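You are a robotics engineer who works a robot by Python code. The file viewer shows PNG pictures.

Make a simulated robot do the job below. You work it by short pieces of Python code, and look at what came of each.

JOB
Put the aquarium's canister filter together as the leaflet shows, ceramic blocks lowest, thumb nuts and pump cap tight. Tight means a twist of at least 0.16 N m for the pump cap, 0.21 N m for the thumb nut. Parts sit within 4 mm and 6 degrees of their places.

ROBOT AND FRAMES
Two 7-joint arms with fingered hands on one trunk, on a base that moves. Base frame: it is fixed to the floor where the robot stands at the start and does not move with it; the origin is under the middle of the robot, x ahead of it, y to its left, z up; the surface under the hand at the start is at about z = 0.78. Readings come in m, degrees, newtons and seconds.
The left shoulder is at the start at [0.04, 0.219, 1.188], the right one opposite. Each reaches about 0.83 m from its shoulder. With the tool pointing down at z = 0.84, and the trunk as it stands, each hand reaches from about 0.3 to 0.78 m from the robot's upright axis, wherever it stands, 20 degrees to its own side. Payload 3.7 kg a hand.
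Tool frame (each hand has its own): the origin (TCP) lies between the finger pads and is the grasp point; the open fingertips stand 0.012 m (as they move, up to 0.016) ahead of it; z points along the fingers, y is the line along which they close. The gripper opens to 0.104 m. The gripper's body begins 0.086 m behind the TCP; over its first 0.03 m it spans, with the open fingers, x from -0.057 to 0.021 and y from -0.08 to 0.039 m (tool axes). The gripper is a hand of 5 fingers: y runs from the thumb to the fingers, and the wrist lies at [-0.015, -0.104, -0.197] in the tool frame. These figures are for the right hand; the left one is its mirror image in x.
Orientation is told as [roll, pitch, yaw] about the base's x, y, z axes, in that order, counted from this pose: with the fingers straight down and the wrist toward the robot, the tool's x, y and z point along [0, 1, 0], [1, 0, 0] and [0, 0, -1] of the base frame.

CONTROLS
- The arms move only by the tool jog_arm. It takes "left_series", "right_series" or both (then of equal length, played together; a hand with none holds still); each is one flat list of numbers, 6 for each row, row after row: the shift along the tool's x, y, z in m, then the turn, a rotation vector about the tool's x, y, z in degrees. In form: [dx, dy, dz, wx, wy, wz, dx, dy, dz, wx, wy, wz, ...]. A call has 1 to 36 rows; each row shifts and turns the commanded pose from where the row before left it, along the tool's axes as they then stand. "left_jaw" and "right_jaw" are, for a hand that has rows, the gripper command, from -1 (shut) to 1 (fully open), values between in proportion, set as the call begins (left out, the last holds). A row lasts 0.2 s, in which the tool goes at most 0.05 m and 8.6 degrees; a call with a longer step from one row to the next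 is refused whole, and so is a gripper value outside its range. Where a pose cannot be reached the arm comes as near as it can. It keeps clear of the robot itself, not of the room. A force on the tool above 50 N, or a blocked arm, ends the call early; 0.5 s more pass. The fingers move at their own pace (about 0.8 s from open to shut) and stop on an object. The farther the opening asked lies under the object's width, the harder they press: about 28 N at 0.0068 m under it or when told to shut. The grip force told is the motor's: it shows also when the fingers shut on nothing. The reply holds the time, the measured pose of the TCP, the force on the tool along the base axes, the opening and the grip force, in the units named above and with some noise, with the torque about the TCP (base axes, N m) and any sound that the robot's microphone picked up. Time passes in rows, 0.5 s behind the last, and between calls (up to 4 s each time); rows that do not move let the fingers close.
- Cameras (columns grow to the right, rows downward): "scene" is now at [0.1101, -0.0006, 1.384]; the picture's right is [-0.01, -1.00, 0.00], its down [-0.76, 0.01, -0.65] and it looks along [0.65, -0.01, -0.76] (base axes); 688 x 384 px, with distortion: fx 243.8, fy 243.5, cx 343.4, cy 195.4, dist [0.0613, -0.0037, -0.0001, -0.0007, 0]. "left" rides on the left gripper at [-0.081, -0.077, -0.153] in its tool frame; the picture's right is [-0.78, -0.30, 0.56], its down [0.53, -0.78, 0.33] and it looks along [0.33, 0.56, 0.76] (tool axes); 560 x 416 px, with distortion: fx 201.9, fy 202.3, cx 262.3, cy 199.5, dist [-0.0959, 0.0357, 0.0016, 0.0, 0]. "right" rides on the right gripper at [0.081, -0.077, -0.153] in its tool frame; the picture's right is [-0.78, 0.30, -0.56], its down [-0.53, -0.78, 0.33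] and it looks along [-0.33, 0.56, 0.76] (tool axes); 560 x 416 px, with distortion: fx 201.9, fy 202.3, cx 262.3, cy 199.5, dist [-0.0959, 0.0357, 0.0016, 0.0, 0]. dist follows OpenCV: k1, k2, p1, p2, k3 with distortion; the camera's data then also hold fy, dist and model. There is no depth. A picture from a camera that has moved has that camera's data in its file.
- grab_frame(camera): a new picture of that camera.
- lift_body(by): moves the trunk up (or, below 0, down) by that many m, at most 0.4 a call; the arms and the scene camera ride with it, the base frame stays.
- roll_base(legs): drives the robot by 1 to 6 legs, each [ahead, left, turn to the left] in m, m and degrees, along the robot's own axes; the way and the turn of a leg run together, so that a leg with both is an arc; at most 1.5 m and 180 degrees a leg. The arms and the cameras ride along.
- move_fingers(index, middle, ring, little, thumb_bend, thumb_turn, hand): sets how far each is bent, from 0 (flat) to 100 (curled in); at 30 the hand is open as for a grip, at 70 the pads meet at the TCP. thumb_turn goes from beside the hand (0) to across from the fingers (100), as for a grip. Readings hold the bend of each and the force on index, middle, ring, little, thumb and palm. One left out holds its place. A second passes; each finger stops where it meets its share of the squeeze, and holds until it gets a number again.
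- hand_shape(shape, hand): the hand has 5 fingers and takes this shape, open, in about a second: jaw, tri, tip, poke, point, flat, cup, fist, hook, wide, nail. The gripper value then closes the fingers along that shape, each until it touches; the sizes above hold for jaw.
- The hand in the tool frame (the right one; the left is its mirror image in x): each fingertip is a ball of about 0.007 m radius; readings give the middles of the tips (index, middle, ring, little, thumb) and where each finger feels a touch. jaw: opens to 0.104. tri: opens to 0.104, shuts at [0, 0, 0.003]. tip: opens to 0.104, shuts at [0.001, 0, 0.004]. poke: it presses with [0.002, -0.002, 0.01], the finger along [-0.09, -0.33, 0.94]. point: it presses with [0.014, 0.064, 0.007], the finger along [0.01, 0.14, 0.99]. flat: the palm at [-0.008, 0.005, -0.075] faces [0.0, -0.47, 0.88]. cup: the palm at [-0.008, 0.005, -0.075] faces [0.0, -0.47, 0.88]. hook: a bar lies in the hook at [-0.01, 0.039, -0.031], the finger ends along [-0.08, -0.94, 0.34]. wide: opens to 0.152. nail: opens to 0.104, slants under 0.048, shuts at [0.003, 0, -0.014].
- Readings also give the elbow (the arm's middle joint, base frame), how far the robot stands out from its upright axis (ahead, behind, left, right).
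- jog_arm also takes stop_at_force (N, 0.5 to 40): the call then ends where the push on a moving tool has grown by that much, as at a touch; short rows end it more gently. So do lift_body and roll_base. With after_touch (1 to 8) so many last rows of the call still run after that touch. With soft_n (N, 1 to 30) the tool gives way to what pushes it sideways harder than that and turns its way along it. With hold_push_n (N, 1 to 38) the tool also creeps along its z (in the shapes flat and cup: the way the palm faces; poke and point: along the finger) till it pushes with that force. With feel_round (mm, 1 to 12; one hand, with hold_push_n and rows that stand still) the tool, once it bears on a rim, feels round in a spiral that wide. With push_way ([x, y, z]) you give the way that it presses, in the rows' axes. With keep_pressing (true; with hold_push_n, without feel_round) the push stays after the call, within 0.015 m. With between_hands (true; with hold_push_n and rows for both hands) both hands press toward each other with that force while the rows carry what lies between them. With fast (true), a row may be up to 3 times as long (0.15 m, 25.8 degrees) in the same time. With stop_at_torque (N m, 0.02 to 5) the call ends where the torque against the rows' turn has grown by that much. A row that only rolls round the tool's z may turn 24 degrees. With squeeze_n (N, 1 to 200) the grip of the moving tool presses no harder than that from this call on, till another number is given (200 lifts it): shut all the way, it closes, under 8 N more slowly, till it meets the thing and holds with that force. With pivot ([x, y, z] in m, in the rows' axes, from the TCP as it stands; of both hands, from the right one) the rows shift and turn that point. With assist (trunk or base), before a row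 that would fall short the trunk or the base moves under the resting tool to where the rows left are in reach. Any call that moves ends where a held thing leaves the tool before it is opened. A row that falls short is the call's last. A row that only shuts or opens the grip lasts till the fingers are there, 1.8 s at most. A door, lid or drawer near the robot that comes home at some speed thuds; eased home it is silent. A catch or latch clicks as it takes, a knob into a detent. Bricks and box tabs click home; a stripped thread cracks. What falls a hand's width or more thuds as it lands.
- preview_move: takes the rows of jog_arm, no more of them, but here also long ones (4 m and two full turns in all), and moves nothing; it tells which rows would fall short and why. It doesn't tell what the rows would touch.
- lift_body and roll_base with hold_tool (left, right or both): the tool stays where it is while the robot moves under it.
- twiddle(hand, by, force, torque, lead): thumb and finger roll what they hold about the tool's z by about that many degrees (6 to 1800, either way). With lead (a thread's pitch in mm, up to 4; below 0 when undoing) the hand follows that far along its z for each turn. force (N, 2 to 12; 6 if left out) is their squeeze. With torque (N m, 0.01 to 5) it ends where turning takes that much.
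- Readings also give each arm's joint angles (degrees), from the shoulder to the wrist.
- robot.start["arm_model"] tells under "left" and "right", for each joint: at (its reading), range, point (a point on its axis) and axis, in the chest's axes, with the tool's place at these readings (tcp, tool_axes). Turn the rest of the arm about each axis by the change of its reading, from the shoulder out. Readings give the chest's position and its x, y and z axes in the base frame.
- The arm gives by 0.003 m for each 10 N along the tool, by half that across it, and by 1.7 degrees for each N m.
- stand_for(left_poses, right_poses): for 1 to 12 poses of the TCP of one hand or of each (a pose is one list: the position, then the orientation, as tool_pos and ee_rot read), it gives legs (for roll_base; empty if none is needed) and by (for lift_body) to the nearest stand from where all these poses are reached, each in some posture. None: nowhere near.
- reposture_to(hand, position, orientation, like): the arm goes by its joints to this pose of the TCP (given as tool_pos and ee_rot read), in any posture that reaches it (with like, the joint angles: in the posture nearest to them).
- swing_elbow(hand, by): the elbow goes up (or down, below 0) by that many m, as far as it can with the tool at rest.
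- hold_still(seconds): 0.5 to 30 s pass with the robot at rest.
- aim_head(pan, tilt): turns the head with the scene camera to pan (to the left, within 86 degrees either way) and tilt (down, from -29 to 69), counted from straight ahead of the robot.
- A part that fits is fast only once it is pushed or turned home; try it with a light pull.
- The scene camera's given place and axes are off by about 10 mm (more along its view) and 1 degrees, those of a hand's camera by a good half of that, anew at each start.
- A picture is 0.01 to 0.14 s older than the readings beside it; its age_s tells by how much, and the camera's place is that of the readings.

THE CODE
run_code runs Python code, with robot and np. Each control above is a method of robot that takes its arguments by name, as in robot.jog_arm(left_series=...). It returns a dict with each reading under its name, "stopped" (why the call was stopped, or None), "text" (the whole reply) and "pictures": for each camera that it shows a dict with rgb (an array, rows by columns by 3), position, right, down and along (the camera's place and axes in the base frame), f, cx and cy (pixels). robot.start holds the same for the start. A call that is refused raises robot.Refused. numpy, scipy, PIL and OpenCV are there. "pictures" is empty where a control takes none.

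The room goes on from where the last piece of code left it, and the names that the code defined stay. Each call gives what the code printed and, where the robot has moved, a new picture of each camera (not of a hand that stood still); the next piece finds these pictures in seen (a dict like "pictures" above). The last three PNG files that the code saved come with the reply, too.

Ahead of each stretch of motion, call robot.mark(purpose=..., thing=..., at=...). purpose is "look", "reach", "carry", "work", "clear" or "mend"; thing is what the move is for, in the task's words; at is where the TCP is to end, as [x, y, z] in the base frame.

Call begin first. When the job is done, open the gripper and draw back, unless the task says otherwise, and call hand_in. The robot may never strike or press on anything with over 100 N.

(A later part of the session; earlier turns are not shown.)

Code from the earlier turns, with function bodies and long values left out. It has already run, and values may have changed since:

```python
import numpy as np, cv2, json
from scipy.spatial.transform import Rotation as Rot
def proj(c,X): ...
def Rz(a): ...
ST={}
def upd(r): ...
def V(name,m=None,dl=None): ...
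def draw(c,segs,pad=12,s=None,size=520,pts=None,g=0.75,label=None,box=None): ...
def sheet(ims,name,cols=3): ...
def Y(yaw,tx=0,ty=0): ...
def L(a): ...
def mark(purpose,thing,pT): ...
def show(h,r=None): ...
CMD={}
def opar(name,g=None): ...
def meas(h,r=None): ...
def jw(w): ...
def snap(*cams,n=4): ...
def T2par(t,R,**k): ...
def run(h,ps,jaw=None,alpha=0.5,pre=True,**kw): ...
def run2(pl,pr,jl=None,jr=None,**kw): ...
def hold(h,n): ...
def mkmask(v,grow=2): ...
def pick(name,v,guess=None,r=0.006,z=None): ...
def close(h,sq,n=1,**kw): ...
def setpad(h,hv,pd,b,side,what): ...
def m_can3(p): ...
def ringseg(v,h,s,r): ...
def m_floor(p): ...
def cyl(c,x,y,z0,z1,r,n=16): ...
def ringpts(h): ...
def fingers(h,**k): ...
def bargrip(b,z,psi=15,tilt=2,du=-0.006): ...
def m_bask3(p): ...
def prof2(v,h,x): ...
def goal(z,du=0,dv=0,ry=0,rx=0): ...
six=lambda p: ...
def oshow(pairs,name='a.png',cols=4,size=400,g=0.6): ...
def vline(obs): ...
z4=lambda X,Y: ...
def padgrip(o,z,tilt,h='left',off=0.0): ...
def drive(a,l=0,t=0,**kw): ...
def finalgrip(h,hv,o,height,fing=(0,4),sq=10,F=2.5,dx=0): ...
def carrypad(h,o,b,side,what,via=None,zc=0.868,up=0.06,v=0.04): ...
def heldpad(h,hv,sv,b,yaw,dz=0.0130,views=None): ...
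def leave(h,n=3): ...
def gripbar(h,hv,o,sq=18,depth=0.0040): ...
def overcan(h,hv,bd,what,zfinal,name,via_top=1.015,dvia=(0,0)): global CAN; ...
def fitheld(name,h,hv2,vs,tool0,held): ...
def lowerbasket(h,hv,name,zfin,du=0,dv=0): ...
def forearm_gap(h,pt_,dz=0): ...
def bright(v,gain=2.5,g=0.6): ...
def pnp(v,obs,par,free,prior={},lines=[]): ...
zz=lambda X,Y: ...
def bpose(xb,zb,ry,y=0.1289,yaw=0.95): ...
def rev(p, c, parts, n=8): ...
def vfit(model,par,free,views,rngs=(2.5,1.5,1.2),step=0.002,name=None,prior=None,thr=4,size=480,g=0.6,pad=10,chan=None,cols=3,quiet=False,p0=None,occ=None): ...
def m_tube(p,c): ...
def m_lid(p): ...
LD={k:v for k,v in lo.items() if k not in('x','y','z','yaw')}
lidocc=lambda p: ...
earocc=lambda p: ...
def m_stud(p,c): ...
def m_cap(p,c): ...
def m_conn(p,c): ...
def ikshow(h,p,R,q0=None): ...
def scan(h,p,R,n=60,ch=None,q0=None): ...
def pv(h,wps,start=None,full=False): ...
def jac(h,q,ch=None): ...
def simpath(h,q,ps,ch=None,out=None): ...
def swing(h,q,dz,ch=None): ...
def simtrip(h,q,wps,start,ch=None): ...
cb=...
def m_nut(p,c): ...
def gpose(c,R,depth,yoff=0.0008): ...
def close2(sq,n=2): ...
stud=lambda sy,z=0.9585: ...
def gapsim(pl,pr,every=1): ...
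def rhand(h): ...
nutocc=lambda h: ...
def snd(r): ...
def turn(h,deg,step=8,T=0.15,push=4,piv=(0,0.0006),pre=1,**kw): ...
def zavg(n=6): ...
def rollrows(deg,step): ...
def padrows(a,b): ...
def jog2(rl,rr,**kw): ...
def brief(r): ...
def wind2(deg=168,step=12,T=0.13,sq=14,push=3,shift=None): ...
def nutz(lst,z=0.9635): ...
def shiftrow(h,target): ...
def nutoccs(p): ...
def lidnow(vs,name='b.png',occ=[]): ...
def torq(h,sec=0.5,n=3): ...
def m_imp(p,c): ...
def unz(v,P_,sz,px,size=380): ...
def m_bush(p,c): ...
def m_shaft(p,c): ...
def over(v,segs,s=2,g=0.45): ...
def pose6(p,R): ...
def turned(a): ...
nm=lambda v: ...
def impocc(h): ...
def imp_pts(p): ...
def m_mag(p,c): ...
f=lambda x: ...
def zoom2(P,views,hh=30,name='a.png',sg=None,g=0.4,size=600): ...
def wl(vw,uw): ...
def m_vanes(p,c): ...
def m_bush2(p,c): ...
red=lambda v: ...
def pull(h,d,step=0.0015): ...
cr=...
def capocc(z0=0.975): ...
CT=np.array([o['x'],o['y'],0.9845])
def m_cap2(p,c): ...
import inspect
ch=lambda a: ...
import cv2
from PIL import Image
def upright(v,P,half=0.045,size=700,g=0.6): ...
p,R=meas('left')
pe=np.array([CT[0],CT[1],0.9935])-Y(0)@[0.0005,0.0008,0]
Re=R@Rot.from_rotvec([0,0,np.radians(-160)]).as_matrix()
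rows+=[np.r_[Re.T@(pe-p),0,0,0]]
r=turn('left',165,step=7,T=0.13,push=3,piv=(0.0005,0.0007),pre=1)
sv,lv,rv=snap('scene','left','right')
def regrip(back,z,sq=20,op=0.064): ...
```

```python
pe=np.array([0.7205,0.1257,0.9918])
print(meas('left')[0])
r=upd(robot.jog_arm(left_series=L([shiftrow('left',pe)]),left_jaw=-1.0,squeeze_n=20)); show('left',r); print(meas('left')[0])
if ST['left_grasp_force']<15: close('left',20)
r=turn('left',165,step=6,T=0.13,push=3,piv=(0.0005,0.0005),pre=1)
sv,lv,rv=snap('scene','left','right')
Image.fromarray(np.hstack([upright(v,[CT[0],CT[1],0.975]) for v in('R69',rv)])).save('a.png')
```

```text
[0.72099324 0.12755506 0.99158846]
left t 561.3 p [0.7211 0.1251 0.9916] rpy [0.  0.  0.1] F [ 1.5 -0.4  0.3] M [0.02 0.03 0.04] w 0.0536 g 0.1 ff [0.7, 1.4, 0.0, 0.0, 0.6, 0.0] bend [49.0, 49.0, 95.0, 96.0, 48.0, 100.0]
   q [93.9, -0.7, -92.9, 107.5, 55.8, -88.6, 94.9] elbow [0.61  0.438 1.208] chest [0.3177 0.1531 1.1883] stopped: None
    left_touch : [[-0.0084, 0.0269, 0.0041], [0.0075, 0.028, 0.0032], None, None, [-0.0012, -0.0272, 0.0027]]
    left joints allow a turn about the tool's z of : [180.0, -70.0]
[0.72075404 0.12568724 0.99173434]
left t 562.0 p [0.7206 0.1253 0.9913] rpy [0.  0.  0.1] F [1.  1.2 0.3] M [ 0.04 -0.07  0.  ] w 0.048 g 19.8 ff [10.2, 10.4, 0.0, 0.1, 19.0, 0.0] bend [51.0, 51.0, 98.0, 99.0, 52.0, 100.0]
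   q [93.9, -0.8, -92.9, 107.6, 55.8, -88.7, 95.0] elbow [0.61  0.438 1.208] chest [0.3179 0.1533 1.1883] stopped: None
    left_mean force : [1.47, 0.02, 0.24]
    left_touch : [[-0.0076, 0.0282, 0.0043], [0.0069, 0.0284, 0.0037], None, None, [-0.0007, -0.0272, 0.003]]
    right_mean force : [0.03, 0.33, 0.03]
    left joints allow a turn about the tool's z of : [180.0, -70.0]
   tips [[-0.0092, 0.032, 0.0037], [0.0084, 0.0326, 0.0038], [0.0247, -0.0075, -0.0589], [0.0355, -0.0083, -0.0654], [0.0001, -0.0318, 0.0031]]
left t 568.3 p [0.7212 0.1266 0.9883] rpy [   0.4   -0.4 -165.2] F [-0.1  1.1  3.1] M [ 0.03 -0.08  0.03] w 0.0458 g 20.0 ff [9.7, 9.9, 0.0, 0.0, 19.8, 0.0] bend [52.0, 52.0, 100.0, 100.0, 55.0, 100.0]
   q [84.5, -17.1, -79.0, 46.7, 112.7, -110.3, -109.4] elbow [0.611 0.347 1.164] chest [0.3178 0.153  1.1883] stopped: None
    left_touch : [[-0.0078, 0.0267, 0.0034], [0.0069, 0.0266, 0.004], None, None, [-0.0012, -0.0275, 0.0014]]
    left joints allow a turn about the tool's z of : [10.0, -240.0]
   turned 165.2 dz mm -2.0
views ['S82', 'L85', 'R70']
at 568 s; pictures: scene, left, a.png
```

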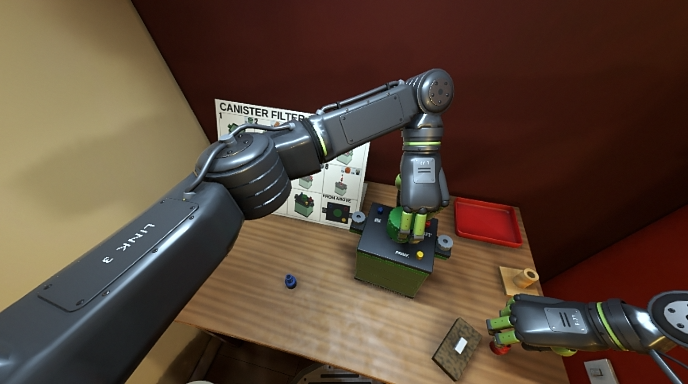

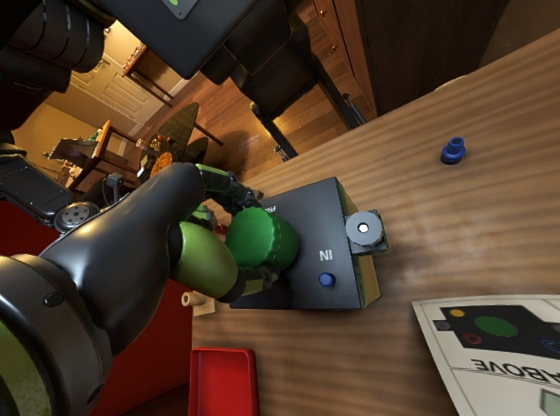

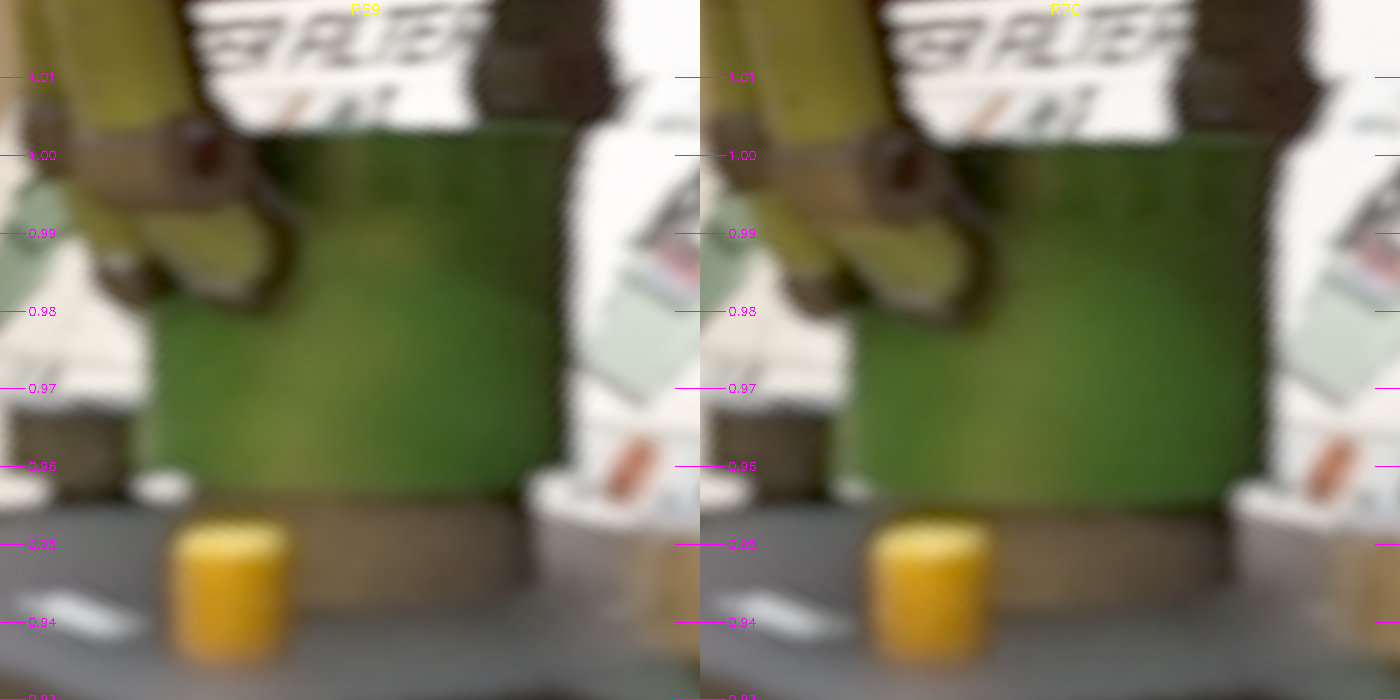

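```python
def regrip(back,z,sq=20,op=0.064):
    p,R=meas('left'); CMD['left']=(p,R)
    rows=[np.zeros(6)]*2+rollrows(-back,20)
    Re=R@Rot.from_rotvec([0,0,np.radians(-back)]).as_matrix()
    pe=np.array([CT[0],CT[1],z])-Re@[0.0005,0.0004,0]
    rows+=[np.r_[Re.T@(pe-p),0,0,0]]
    t=robot.preview_move(left_series=L(rows))['text'].split('\n')[0]; assert t.startswith('every row'),t
    r=upd(robot.jog_arm(left_series=L(rows),left_jaw=jw(op))); show('left',r); snd(r); CMD['left']=meas('left'); print(CMD['left'][0],pe)
    e=np.linalg.norm(CMD['left'][0]-pe); assert not r['stopped'] and e<0.004
    rows=([shiftrow('left',pe)] if e>0.0008 else [])+[np.zeros(6)]
    r=upd(robot.jog_arm(left_series=L(rows),left_jaw=-1.0,squeeze_n=sq)); show('left',r)
    if ST['left_grasp_force']<0.7*sq: close('left',sq)
mark('work','pump cap',[0.7205,0.1252,0.989])
regrip(165,0.9903)
r=turn('left',165,step=6,T=0.13,push=3,piv=(0.0005,0.0005),pre=1)
sv,lv,rv=snap('scene','left','right')
Image.fromarray(np.hstack([upright(v,[CT[0],CT[1],0.975]) for v in('R70',rv)])).save('a.png')
```

```text
left t 572.0 p [0.7208 0.1252 0.9905] rpy [-0.3 -0.1  0.2] F [0.6 0.5 0.2] M [-0.02  0.02  0.02] w 0.0635 g 0.1 ff [0.1, 0.1, 0.0, 0.1, 0.1, 0.0] bend [45.0, 45.0, 95.0, 96.0, 46.0, 99.0]
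   q [95.5, -0.7, -94.7, 107.8, 56.6, -86.7, 96.6] elbow [0.609 0.433 1.217] chest [0.3173 0.1535 1.1887] stopped: None
    left joints allow a turn about the tool's z of : [180.0, -70.0]
[0.72095963 0.12546596 0.99020873] [0.72051296 0.12559157 0.9903061 ]
left t 573.3 p [0.7185 0.1255 0.9901] rpy [-0.3  0.   0.2] F [1.6 0.5 0.7] M [-0.02 -0.02  0.04] w 0.0472 g 20.2 ff [10.0, 9.8, 0.0, 0.1, 18.9, 0.1] bend [51.0, 51.0, 98.0, 99.0, 54.0, 100.0]
   q [95.5, -0.8, -94.7, 107.8, 56.6, -86.7, 96.6] elbow [0.608 0.437 1.217] chest [0.3174 0.1531 1.1887] stopped: None
    left_mean force : [0.31, -0.15, 0.08]
    left_touch : [[-0.0069, 0.0267, 0.004], [0.0074, 0.0288, 0.0037], None, None, [-0.0003, -0.0261, 0.0028]]
    right_mean force : [0.04, 0.02, 0.07]
    left joints allow a turn about the tool's z of : [180.0, -70.0]
left t 579.6 p [0.7213 0.1271 0.9883] rpy [   0.2   -0.5 -164.9] F [0.4 2.5 1.7] M [ 0.02 -0.05  0.03] w 0.0456 g 20.2 ff [8.9, 9.0, 0.0, 0.0, 19.7, 0.0] bend [52.0, 52.0, 100.0, 100.0, 55.0, 100.0]
   q [84.7, -16.9, -80.1, 46.8, 113.6, -109.7, -109.4] elbow [0.616 0.346 1.166] chest [0.3178 0.1532 1.1887] stopped: None
    left_touch : [[-0.0086, 0.0263, 0.0039], [0.0076, 0.0266, 0.0042], None, None, [-0.0004, -0.0277, 0.0014]]
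    left joints allow a turn about the tool's z of : [10.0, -240.0]
   turned 165.1 dz mm -1.5
views ['S83', 'L86', 'R71']
at 580 s; pictures: scene, a.png
```

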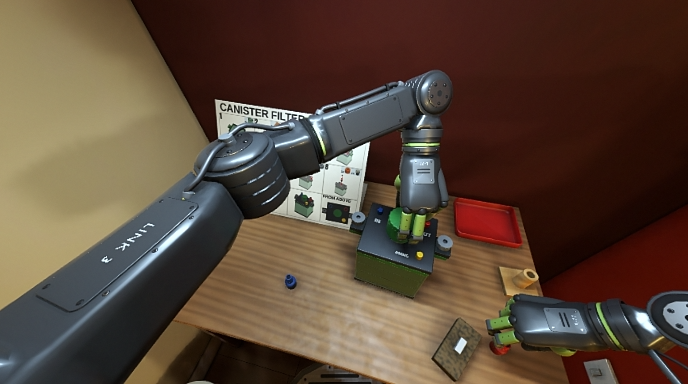

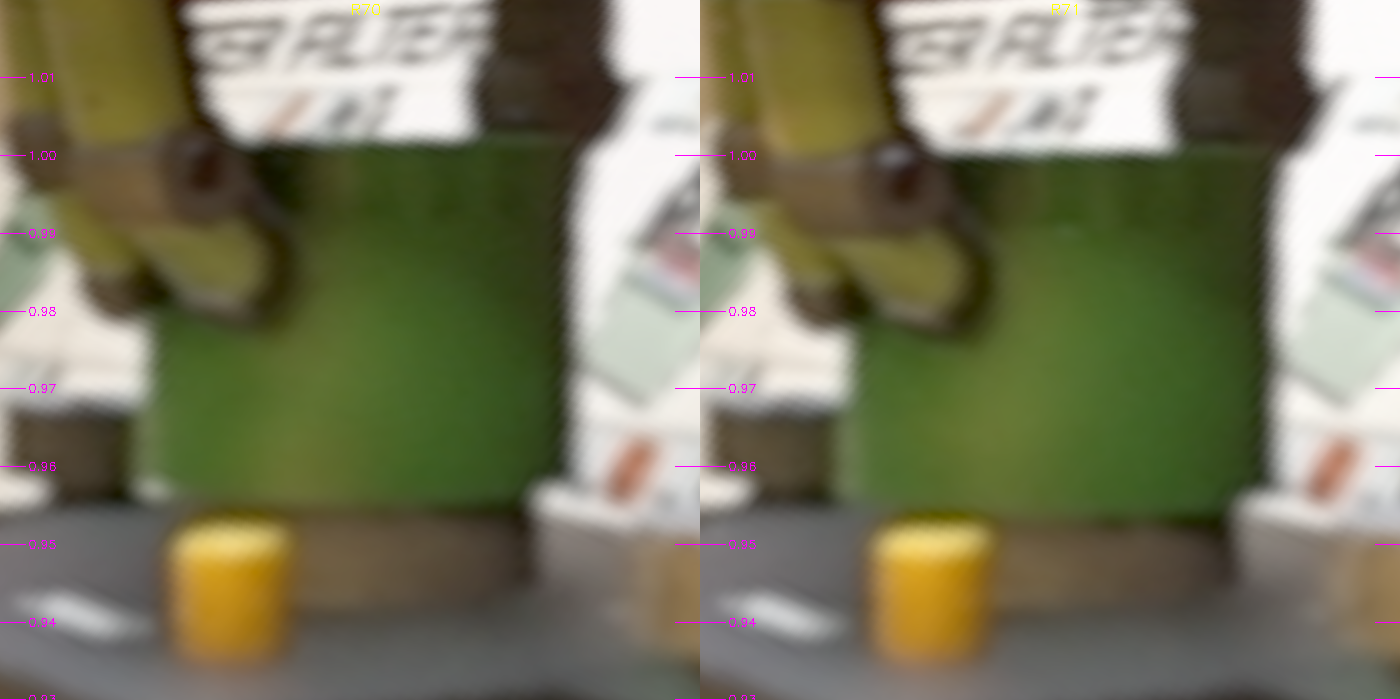

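```python
mark('work','pump cap',[0.7205,0.1252,0.987])
regrip(165,0.9888)
r=turn('left',165,step=7,T=0.13,push=3,piv=(0.0005,0.0002),pre=1)
sv,lv,rv=snap('scene','left','right')
Image.fromarray(np.hstack([upright(v,[CT[0],CT[1],0.975]) for v in('R71',rv)])).save('a.png')
```

```text
left t 583.2 p [0.7204 0.1258 0.9879] rpy [-0.   0.1 -0. ] F [-0.4  0.4 -1.1] M [ 0.03 -0.01  0.  ] w 0.0644 g 0.1 ff [0.1, 0.0, 0.0, 0.0, 0.0, 0.0] bend [45.0, 45.0, 95.0, 96.0, 45.0, 99.0]
   q [94.4, -0.8, -94.1, 107.5, 55.9, -87.4, 95.8] elbow [0.608 0.435 1.212] chest [0.3187 0.1525 1.1879] stopped: None
    left joints allow a turn about the tool's z of : [180.0, -70.0]
[0.7201759  0.12577659 0.98766162] [0.72051535 0.12558964 0.98880508]
left t 584.0 p [0.7204 0.1251 0.9882] rpy [ 0.1  0.2 -0.1] F [-0.8 -0.6 -0.9] M [ 0.03 -0.01 -0.04] w 0.0535 g 14.3 ff [0.9, 0.7, 0.1, 0.0, 1.3, 0.0] bend [50.0, 49.0, 95.0, 96.0, 49.0, 100.0]
   q [94.5, -0.8, -94.0, 107.4, 56.1, -87.5, 95.5] elbow [0.61  0.433 1.211] chest [0.3189 0.1523 1.1879] stopped: None
    left_touch : [[-0.0069, 0.0286, 0.0044], [0.0081, 0.0281, 0.0035], None, None, [0.0001, -0.0276, 0.0]]
    left joints allow a turn about the tool's z of : [180.0, -70.0]
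left t 586.6 p [0.7187 0.1243 0.9876] rpy [  0.4   0.  -57.6] F [-1.5 -0.1  0.3] M [-0.03 -0.01 -0.01] w 0.0459 g 20.5 ff [8.6, 11.7, 0.0, 0.1, 20.9, 0.1] bend [52.0, 51.0, 100.0, 100.0, 55.0, 100.0]
   q [91.4, 12.1, -92.1, 104.4, 75.7, -53.5, 24.9] elbow [0.59  0.502 1.195] chest [0.3173 0.1526 1.1884] stopped: stopped in row 11 (left hand): the torque grew by the amount asked; the commanded pose is now the measured one
    left_touch : [[-0.0064, 0.0271, 0.0041], [0.009, 0.0277, 0.0041], None, None, [0.0015, -0.0282, 0.0008]]
    left joints allow a turn about the tool's z of : [120.0, -130.0]
    stopped in row 11 (left hand) : the torque grew by the amount asked; the commanded pose is now the measured one
   turned 57.5 dz mm -0.9
views ['S84', 'L87', 'R72']
at 587 s; pictures: scene, left, a.png
```

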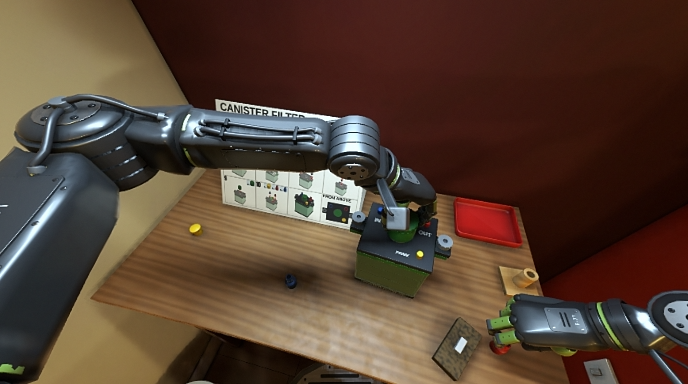

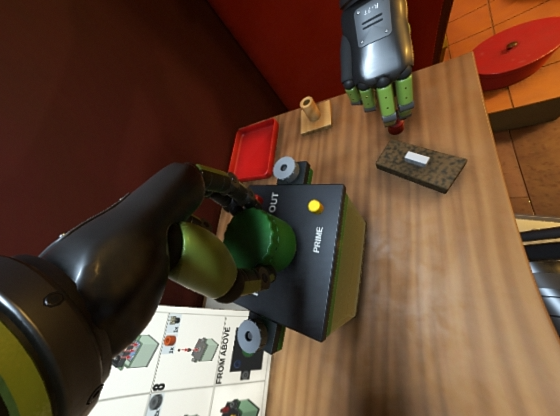

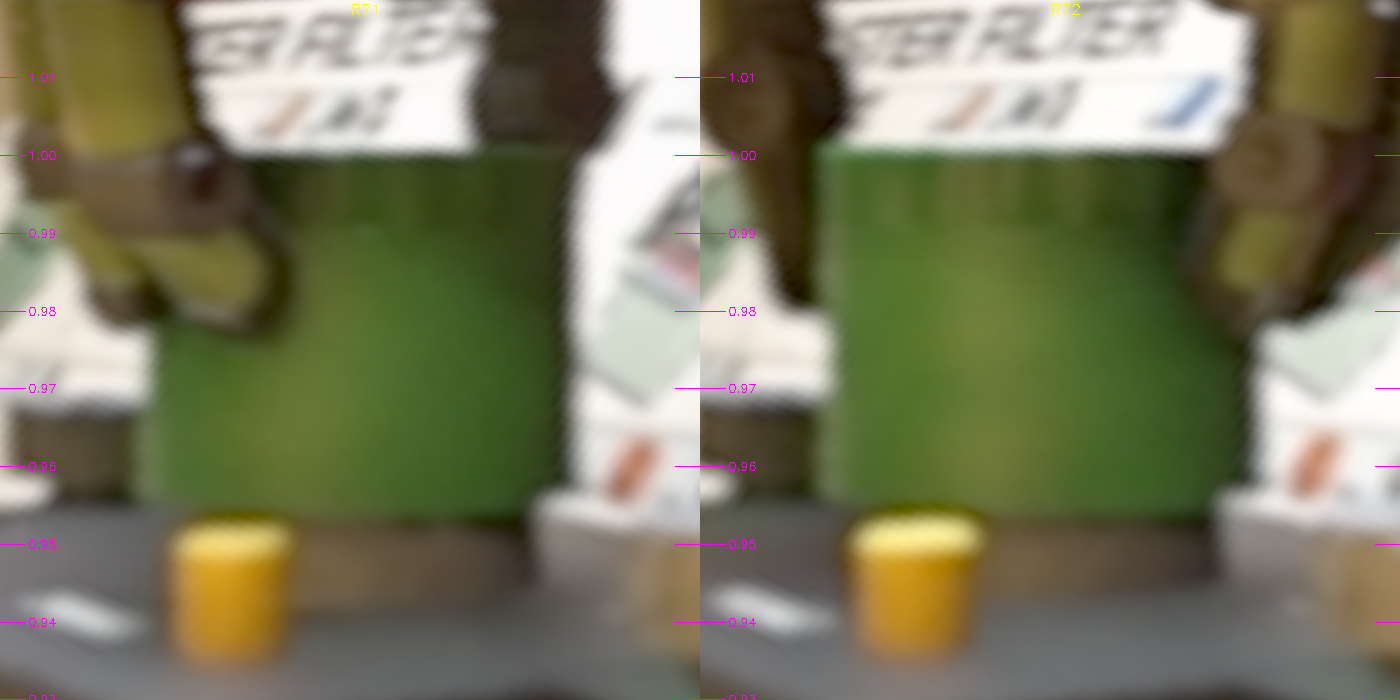

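```python
print(r['text'])
for vs in(['S83','L86'],['S84','L87'],['S84'],['S83']):
    a=lidnow(vs,occ=[capocc(0.958)],name='b.png' if vs==['S84','L87'] else None)
Image.fromarray(np.hstack([upright(v,[CT[0],CT[1],0.93],half=0.12) for v in('R71',rv)])).save('a.png')
```

```text
t: 586.6
left_tool_pos: [0.7208, -0.1114, 0.9876]
left_ee_rot: [0.4, 0.0, -76.2]
left_force: [-1.5, 0.4, 0.3]
left_wrist_torque: [-0.03, 0.0, -0.01]
left_gripper_width: 0.0459
left_grasp_force: 20.5
left_shape: tri
left_bend: [52.0, 51.0, 100.0, 100.0, 55.0, 100.0]
left_finger forces: [8.6, 11.7, 0.0, 0.1, 20.9, 0.1]
left_fingertips: [[-0.0089, 0.0298, 0.0041], [0.0088, 0.0321, 0.0044], [0.0253, -0.0045, -0.0647], [0.0375, -0.0042, -0.0709], [0.0001, -0.0315, 0.0026]]
left_touch: [[-0.0064, 0.0271, 0.0041], [0.009, 0.0277, 0.0041], -, -, [0.0015, -0.0282, 0.0008]]
left_joint angles: [91.4, 12.1, -92.1, 104.4, 75.7, -53.5, 24.9]
left_elbow: [0.719, 0.2878, 1.195]
right_tool_pos: [0.5376, -0.2994, 0.8466]
right_ee_rot: [0.0, -0.1, 73.6]
right_force: [-0.2, -0.2, -0.2]
right_wrist_torque: [0.0, 0.0, -0.02]
right_gripper_width: 0.0312
right_grasp_force: 0.0
right_shape: tri
right_bend: [58.0, 58.0, 95.0, 96.0, 58.0, 100.0]
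right_finger forces: [0.1, 0.0, 0.0, 0.1, 0.0, 0.1]
right_fingertips: [[0.0087, 0.0229, 0.0035], [-0.0091, 0.0222, 0.0045], [-0.0256, -0.0071, -0.0545], [-0.0369, -0.0077, -0.0622], [-0.0008, -0.0224, 0.0038]]
right_joint angles: [57.5, 104.9, -97.7, 127.6, 117.7, -38.1, -82.9]
right_elbow: [0.3027, -0.481, 1.2191]
left joints allow a turn about the tool's z of: [120.0, -130.0]
trunk travel left (down, up): [-0.426, 0.046]
robot x, y, heading: [0.3462, 0.0484, -3.9]
stands out: [0.447, 0.326, 0.314, 0.596]
chest position: [0.3494, 0.0434, 1.1884]
chest axes: [[0.9979, -0.0641, -0.0004], [0.0641, 0.9979, 0.0022], [0.0002, -0.0022, 1.0]]
head pan, tilt: [-0.7, 49.3]
stopped in row 11 (left hand): the torque grew by the amount asked; the commanded pose is now the measured one
{'x': (0.7213, 0.09), 'y': (0.1257, 0.14), 'yaw': (-3.88, 0.1)} med 0.3 n 177
{'x': (0.7211, 0.08), 'y': (0.1256, 0.11), 'yaw': (-4.34, 0.08)} med 0.12 n 158
{'x': (0.7253, 0.22), 'y': (0.1257, 0.23), 'yaw': (-4.17, 0.22)} med 0.13 n 74
{'x': (0.7256, 0.22), 'y': (0.1253, 0.24), 'yaw': (-3.93, 0.22)} med 0.2 n 86
at 587 s; pictures: b.png, a.png
```

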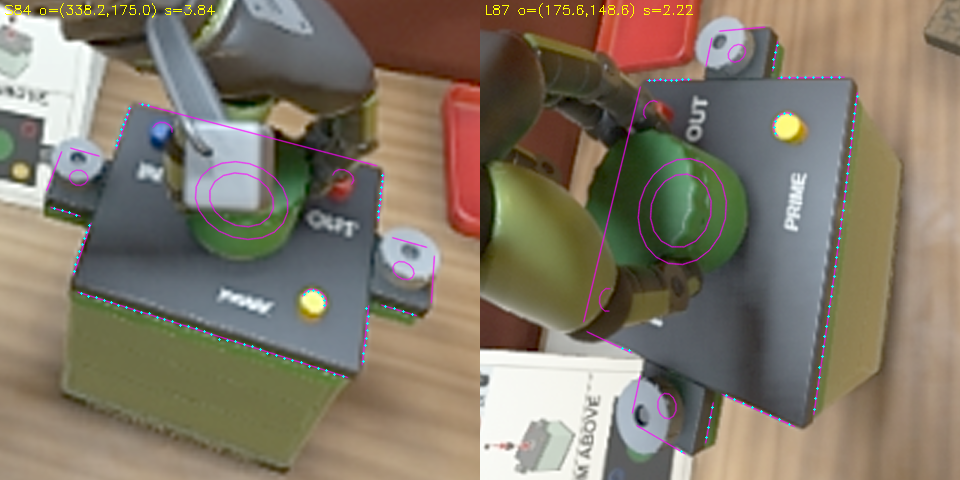

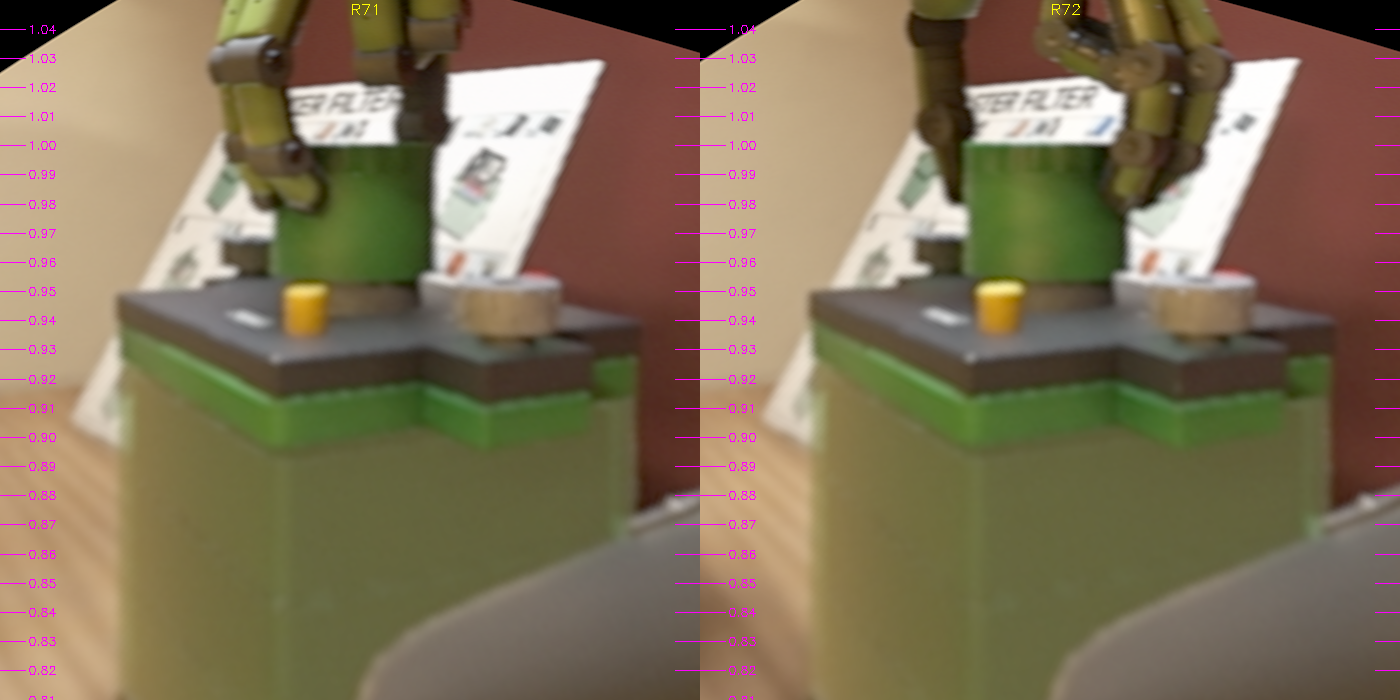

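```python
r=turn('left',60,step=2.5,T=0.22,push=3,piv=(0.0005,0.0002),pre=1)
torq('left',n=2)
```

```text
left t 588.1 p [0.7188 0.1247 0.9876] rpy [  0.4   0.1 -63.1] F [ 0.3 -0.3  0.8] M [-0.01  0.03  0.13] w 0.046 g 20.4 ff [8.7, 10.7, 0.0, 0.1, 20.2, 0.0] bend [52.0, 51.0, 100.0, 100.0, 55.0, 100.0]
   q [90.6, 12.4, -91.3, 102.6, 80.5, -52.7, 15.7] elbow [0.589 0.505 1.191] chest [0.3177 0.1527 1.1884] stopped: stopped in row 5 (left hand): the torque grew by the amount asked; the commanded pose is now the measured one
    left_touch : [[-0.0073, 0.027, 0.0036], [0.0097, 0.0276, 0.004], None, None, [0.0006, -0.028, 0.0004]]
    left joints allow a turn about the tool's z of : [120.0, -140.0]
    stopped in row 5 (left hand) : the torque grew by the amount asked; the commanded pose is now the measured one
   turned 5.4 dz mm -0.1
left Mz [0.16, 0.13] F [-0.3, 0.2, 1.2] {'left_mean force': [-1.78, -0.01, 0.76], 'right_mean force': [-0.01, 0.03, 0.33]}
at 589 s; pictures: scene, left
```

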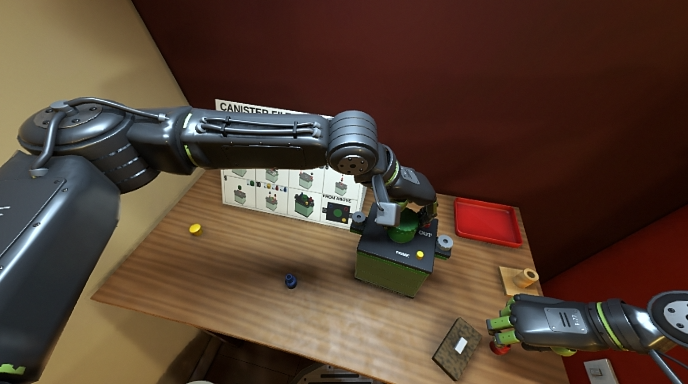

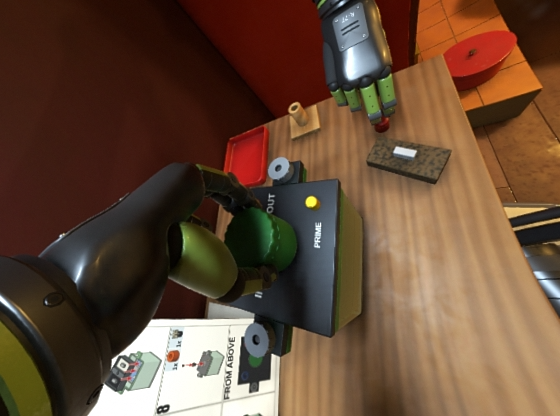

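```python
r=turn('left',4.5,step=1.5,T=0.2,push=3,piv=(0.0005,0.0002),pre=0)
torq('left',n=2)
```

```text
left t 590.1 p [0.719  0.125  0.9875] rpy [  0.4  -0.2 -67.2] F [-1.9 -0.   2.4] M [-0.02 -0.02  0.31] w 0.0455 g 20.1 ff [8.9, 9.6, 0.0, 0.1, 20.5, 0.1] bend [52.0, 51.0, 100.0, 100.0, 55.0, 100.0]
   q [89.8, 12.4, -90.5, 101.0, 84.3, -52.6, 8.3] elbow [0.59  0.508 1.186] chest [0.3175 0.153  1.1884] stopped: None
    left_touch : [[-0.0071, 0.027, 0.0037], [0.0082, 0.0269, 0.0041], None, None, [-0.0005, -0.0279, 0.0008]]
    left joints allow a turn about the tool's z of : [110.0, -140.0]
   turned 4.3 dz mm -0.2
left Mz [0.3, 0.33] F [-2.6, 1.0, 2.4] {'left_mean force': [-2.23, 0.98, 2.85], 'right_mean force': [-0.09, -0.1, -0.08]}
at 591 s; pictures: scene, left
```

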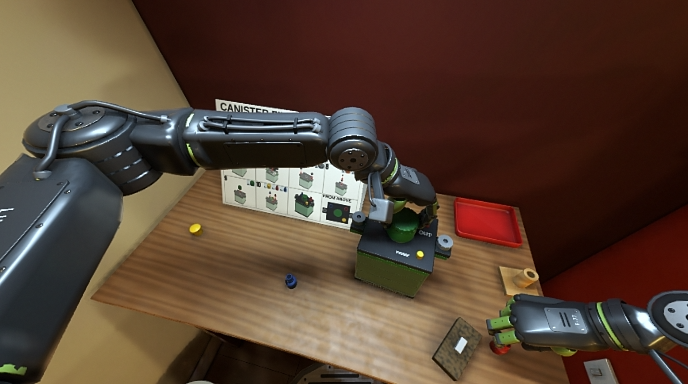

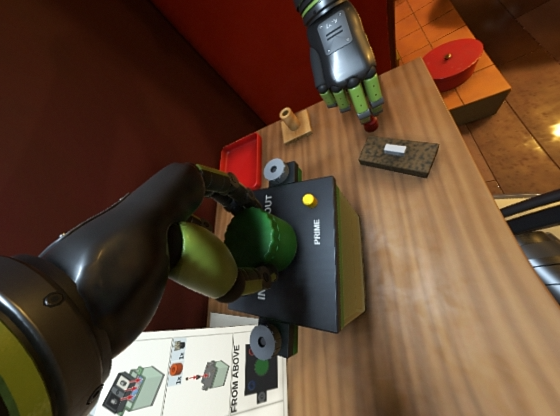

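```python
sv,lv,rv=snap('scene','left','right')
a=lidnow([sv,lv],occ=[capocc(0.958)],name=None)
zoom2([0.684,0.659,0.795],['L55','L56','L67','L74','L80','R39','R40',sv],hh=14,name='a.png',size=240,g=0.7)
import copy
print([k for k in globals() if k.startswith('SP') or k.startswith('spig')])
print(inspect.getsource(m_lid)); print(LD)
Image.fromarray(cv2.resize(V(rv)['rgb'].astype(np.uint8),None,fx=2,fy=2,interpolation=cv2.INTER_CUBIC)).save('c.png')
```

```text
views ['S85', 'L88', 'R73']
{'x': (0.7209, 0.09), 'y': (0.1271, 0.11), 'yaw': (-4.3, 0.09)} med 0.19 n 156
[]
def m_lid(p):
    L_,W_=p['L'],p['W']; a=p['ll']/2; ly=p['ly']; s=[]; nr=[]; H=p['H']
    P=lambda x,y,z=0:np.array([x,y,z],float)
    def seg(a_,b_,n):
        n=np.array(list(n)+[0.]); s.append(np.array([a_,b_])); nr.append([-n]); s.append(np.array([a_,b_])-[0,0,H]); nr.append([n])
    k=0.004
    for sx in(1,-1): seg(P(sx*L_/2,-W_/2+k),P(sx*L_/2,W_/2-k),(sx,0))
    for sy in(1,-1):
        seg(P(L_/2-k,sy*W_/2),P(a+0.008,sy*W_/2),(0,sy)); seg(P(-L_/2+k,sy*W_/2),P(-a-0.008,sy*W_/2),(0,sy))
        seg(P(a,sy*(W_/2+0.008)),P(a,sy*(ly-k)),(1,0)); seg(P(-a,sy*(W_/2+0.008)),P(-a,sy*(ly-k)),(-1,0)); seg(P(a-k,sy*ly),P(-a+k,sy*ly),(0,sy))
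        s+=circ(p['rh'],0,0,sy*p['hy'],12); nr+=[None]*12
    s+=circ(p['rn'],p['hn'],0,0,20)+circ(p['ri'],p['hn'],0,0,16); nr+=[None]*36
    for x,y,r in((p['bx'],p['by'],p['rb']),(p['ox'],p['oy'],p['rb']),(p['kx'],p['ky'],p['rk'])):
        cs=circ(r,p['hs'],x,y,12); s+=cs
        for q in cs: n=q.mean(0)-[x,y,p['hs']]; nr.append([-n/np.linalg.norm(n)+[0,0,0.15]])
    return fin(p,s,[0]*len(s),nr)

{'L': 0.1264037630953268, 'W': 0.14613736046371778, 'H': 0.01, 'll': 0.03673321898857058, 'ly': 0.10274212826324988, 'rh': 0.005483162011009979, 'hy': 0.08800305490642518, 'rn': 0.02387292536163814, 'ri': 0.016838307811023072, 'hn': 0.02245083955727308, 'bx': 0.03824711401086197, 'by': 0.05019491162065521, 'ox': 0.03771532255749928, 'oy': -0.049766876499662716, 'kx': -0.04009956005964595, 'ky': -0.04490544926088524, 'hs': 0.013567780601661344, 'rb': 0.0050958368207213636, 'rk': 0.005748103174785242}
at 591 s; pictures: a.png, c.png
```

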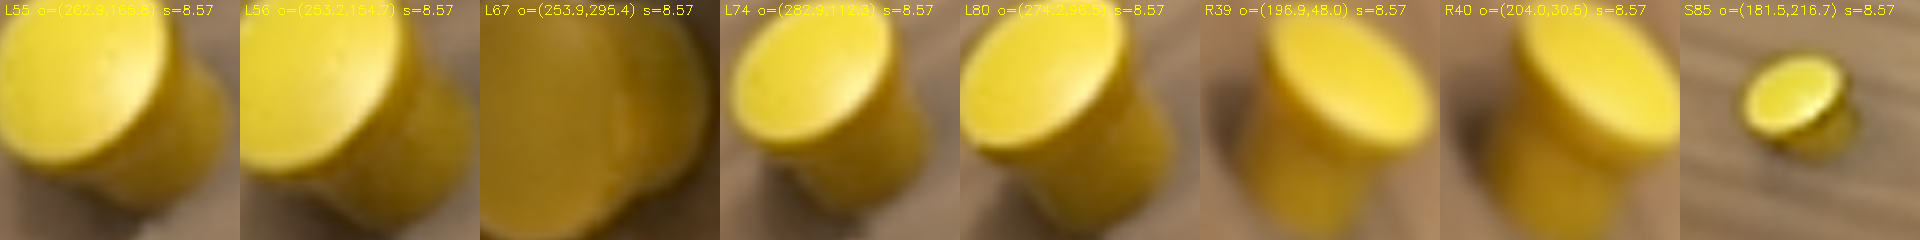

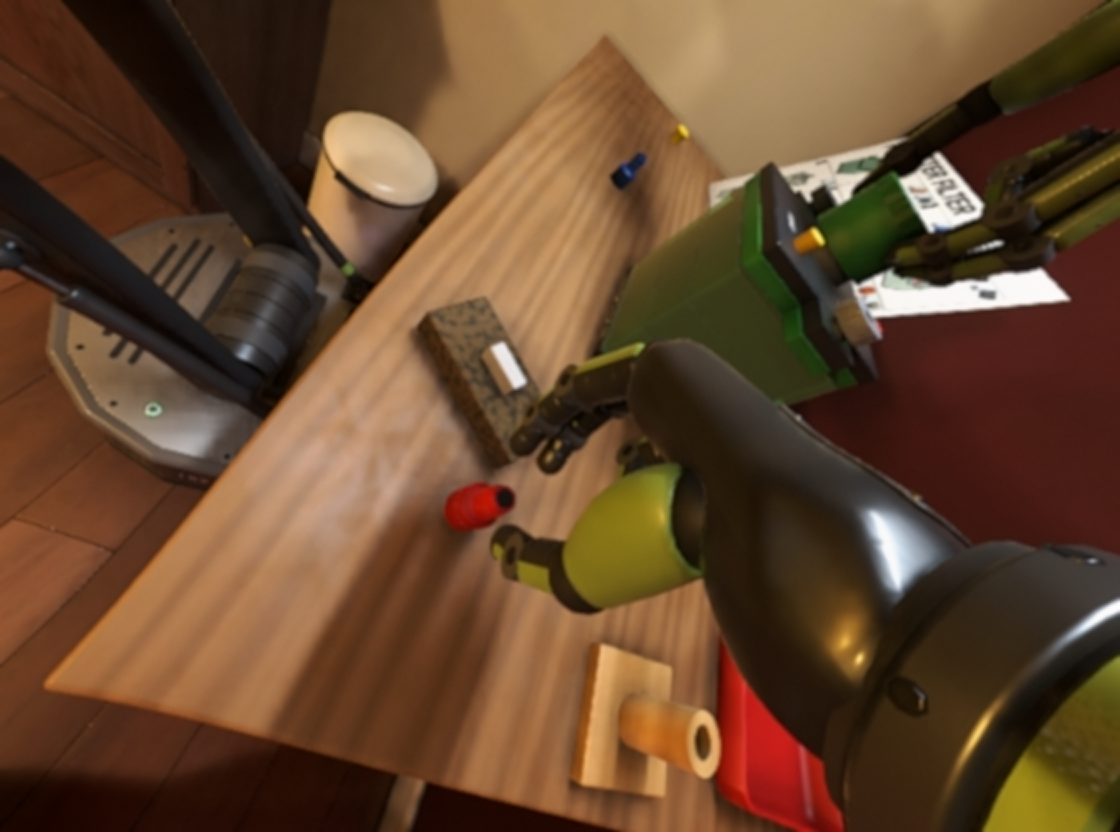

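```python
def m_knob(p,c): return rev(p,c,[('B',p['r1'],0,0,0),('F',p['r1'],0,0,0),('S',p['r1'],-p['h1']+0.0005,-0.0005,0),('S',p['r'],-p['h']+0.001,-p['h']+0.010,0),('F',p['r'],0,-p['h'],0)])
k0=dict(x=0.684,y=0.659,z=0.806,r1=0.013,r=0.009,h=0.025,h1=0.005)
vs=['L55','L56','L67','L74','L80','R39','R40']
ck=vfit(m_knob,k0,['x','y','z','r1','r','h'],[nm(v) for v in vs],rngs=(4,3,2,1.5),name='a.png',cols=4,size=360,chan=lambda a:(a[...,0]+a[...,1])*0.75-a[...,2]*1.5+60)
# leaflet: rectified from a left-hand view
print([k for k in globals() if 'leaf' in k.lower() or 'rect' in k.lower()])
def leafview(v,v0=0.233,v1=0.655,z0=0.785,z1=1.05,W=1400):
    c=V(v); H=int(W*(z1-z0)*1.166/(v1-v0)); vv,zz=np.meshgrid(np.linspace(v1,v0,W),np.linspace(z1,z0,H)); Q=np.stack([0.79+0.6*(zz-0.79),vv,zz],-1)
    m=proj(c,Q.reshape(-1,3)).reshape(H,W,2).astype(np.float32)
    return np.clip(cv2.remap(c['rgb'].astype(np.float32),m[...,0],m[...,1],cv2.INTER_CUBIC),0,255).astype(np.uint8)
Image.fromarray(leafview('L88')).save('b.png')
```

```text
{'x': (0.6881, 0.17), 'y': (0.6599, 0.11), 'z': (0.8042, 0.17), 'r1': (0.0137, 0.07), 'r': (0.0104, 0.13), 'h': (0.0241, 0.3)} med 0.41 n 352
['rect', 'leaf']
at 591 s; pictures: a.png, b.png
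```

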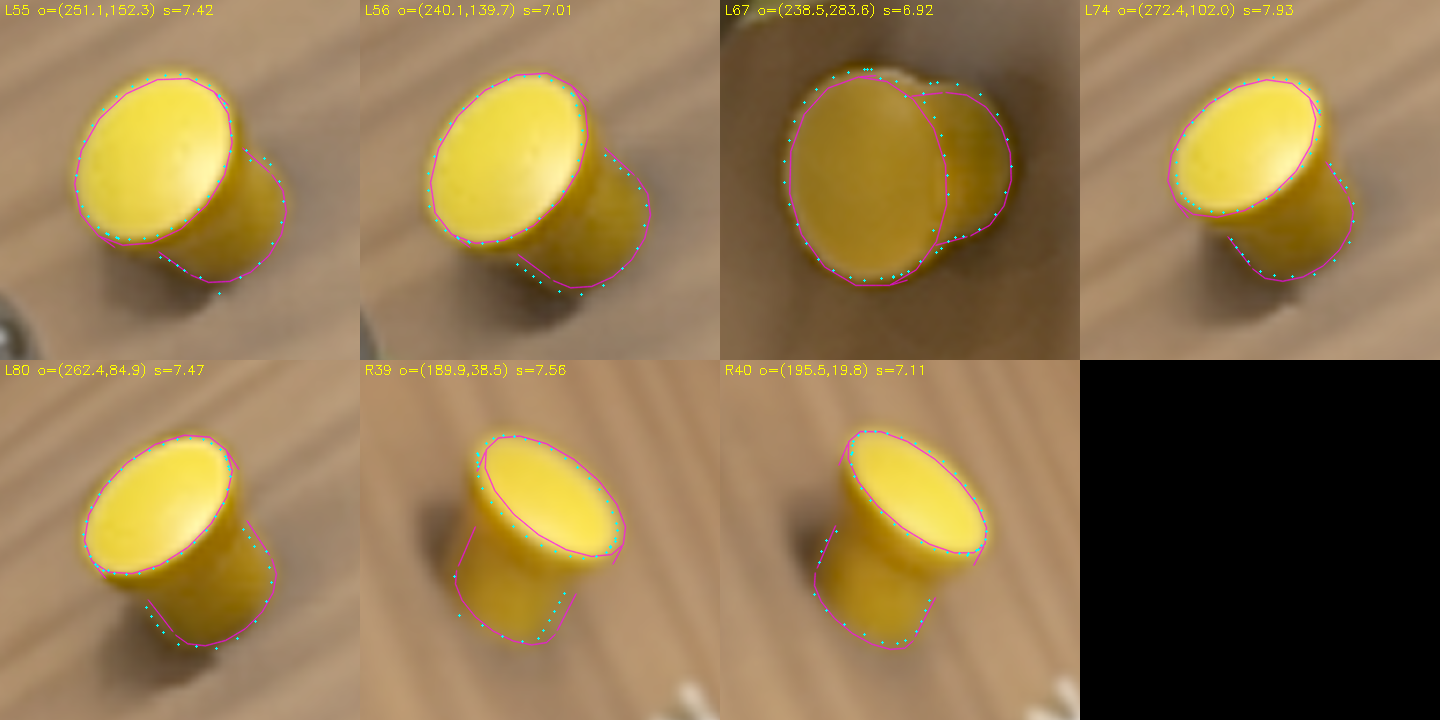

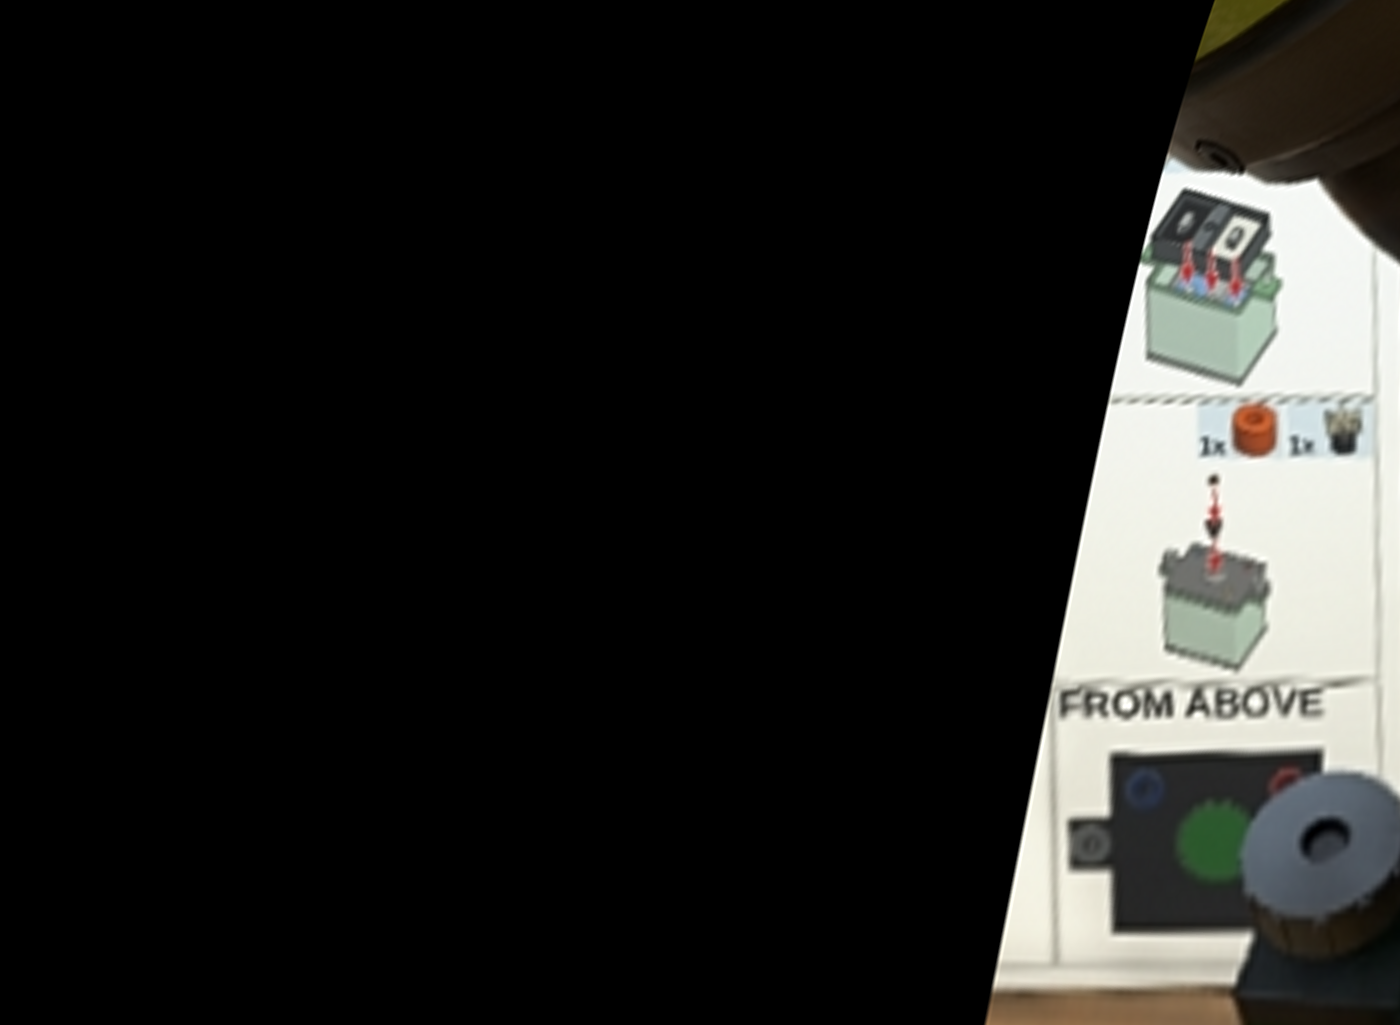

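```python
o=opar('onL3')
def lidpt(x,y,z=0): return np.array([o['x'],o['y'],0.9442])+Rz(o['yaw'])@[x,y,z]
SPB,SPR,SPK=lidpt(0.038,0.050,0.0136),lidpt(0.038,-0.050,0.0136),lidpt(-0.040,-0.045,0.0136); print(SPB,SPR,SPK)
cr2=vfit(m_conn,cr,['x','y'],[nm(rv)],chan=lambda a:a[...,0]*1.0-a[...,1]*1.5+100,name='a.png',size=600)
```

```text
[0.76257095 0.17308752 0.9578    ] [0.75504204 0.07337134 0.9578    ] [0.67763987 0.0842297  0.9578    ]
{'x': (0.6045, 0.16), 'y': (-0.1104, 0.15)} med 0.19 n 60
at 591 s; pictures: a.png
```

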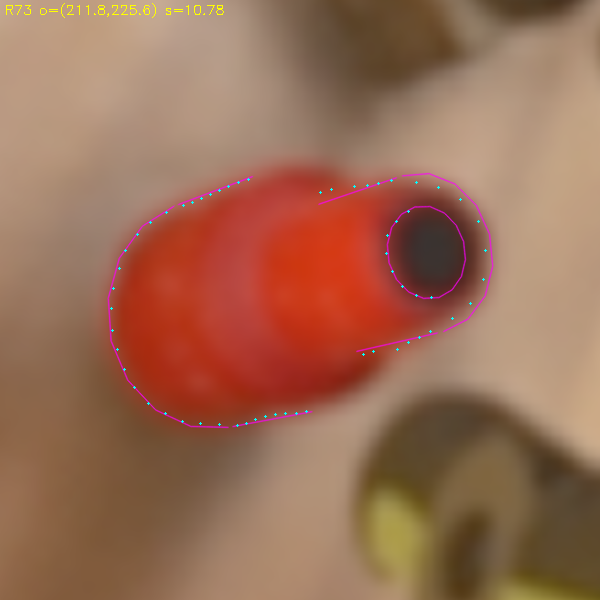

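```python
def m_conn2(p,c): return rev(p,c,[('T',p['r'],0,-p['h1'],0),('F',p['r'],0,-p['h'],0),('T',p['r1'],0,0,0),('F',p['r1'],0,-p['h1'],0)])
ims=[]
for v,cc in((rv,cr2),('L86',cb),('L84',cb),(sv,cb)):
    c=V(v); ims.append(draw(c,m_conn2(dict(cc,h1=0.0225),c)[0],size=450,g=0.5,label=v,pad=5))
sheet(ims,'a.png',4)
Image.fromarray(np.hstack([upright(rv,[cb['x'],cb['y'],0.803],half=0.035,size=500,g=0.45),upright('L86',[cb['x'],cb['y'],0.803],half=0.035,size=500),upright(rv,[cr['x'],cr['y'],0.803],half=0.035,size=500)])).save('b.png')
```

```text
at 591 s; pictures: a.png, b.png
```

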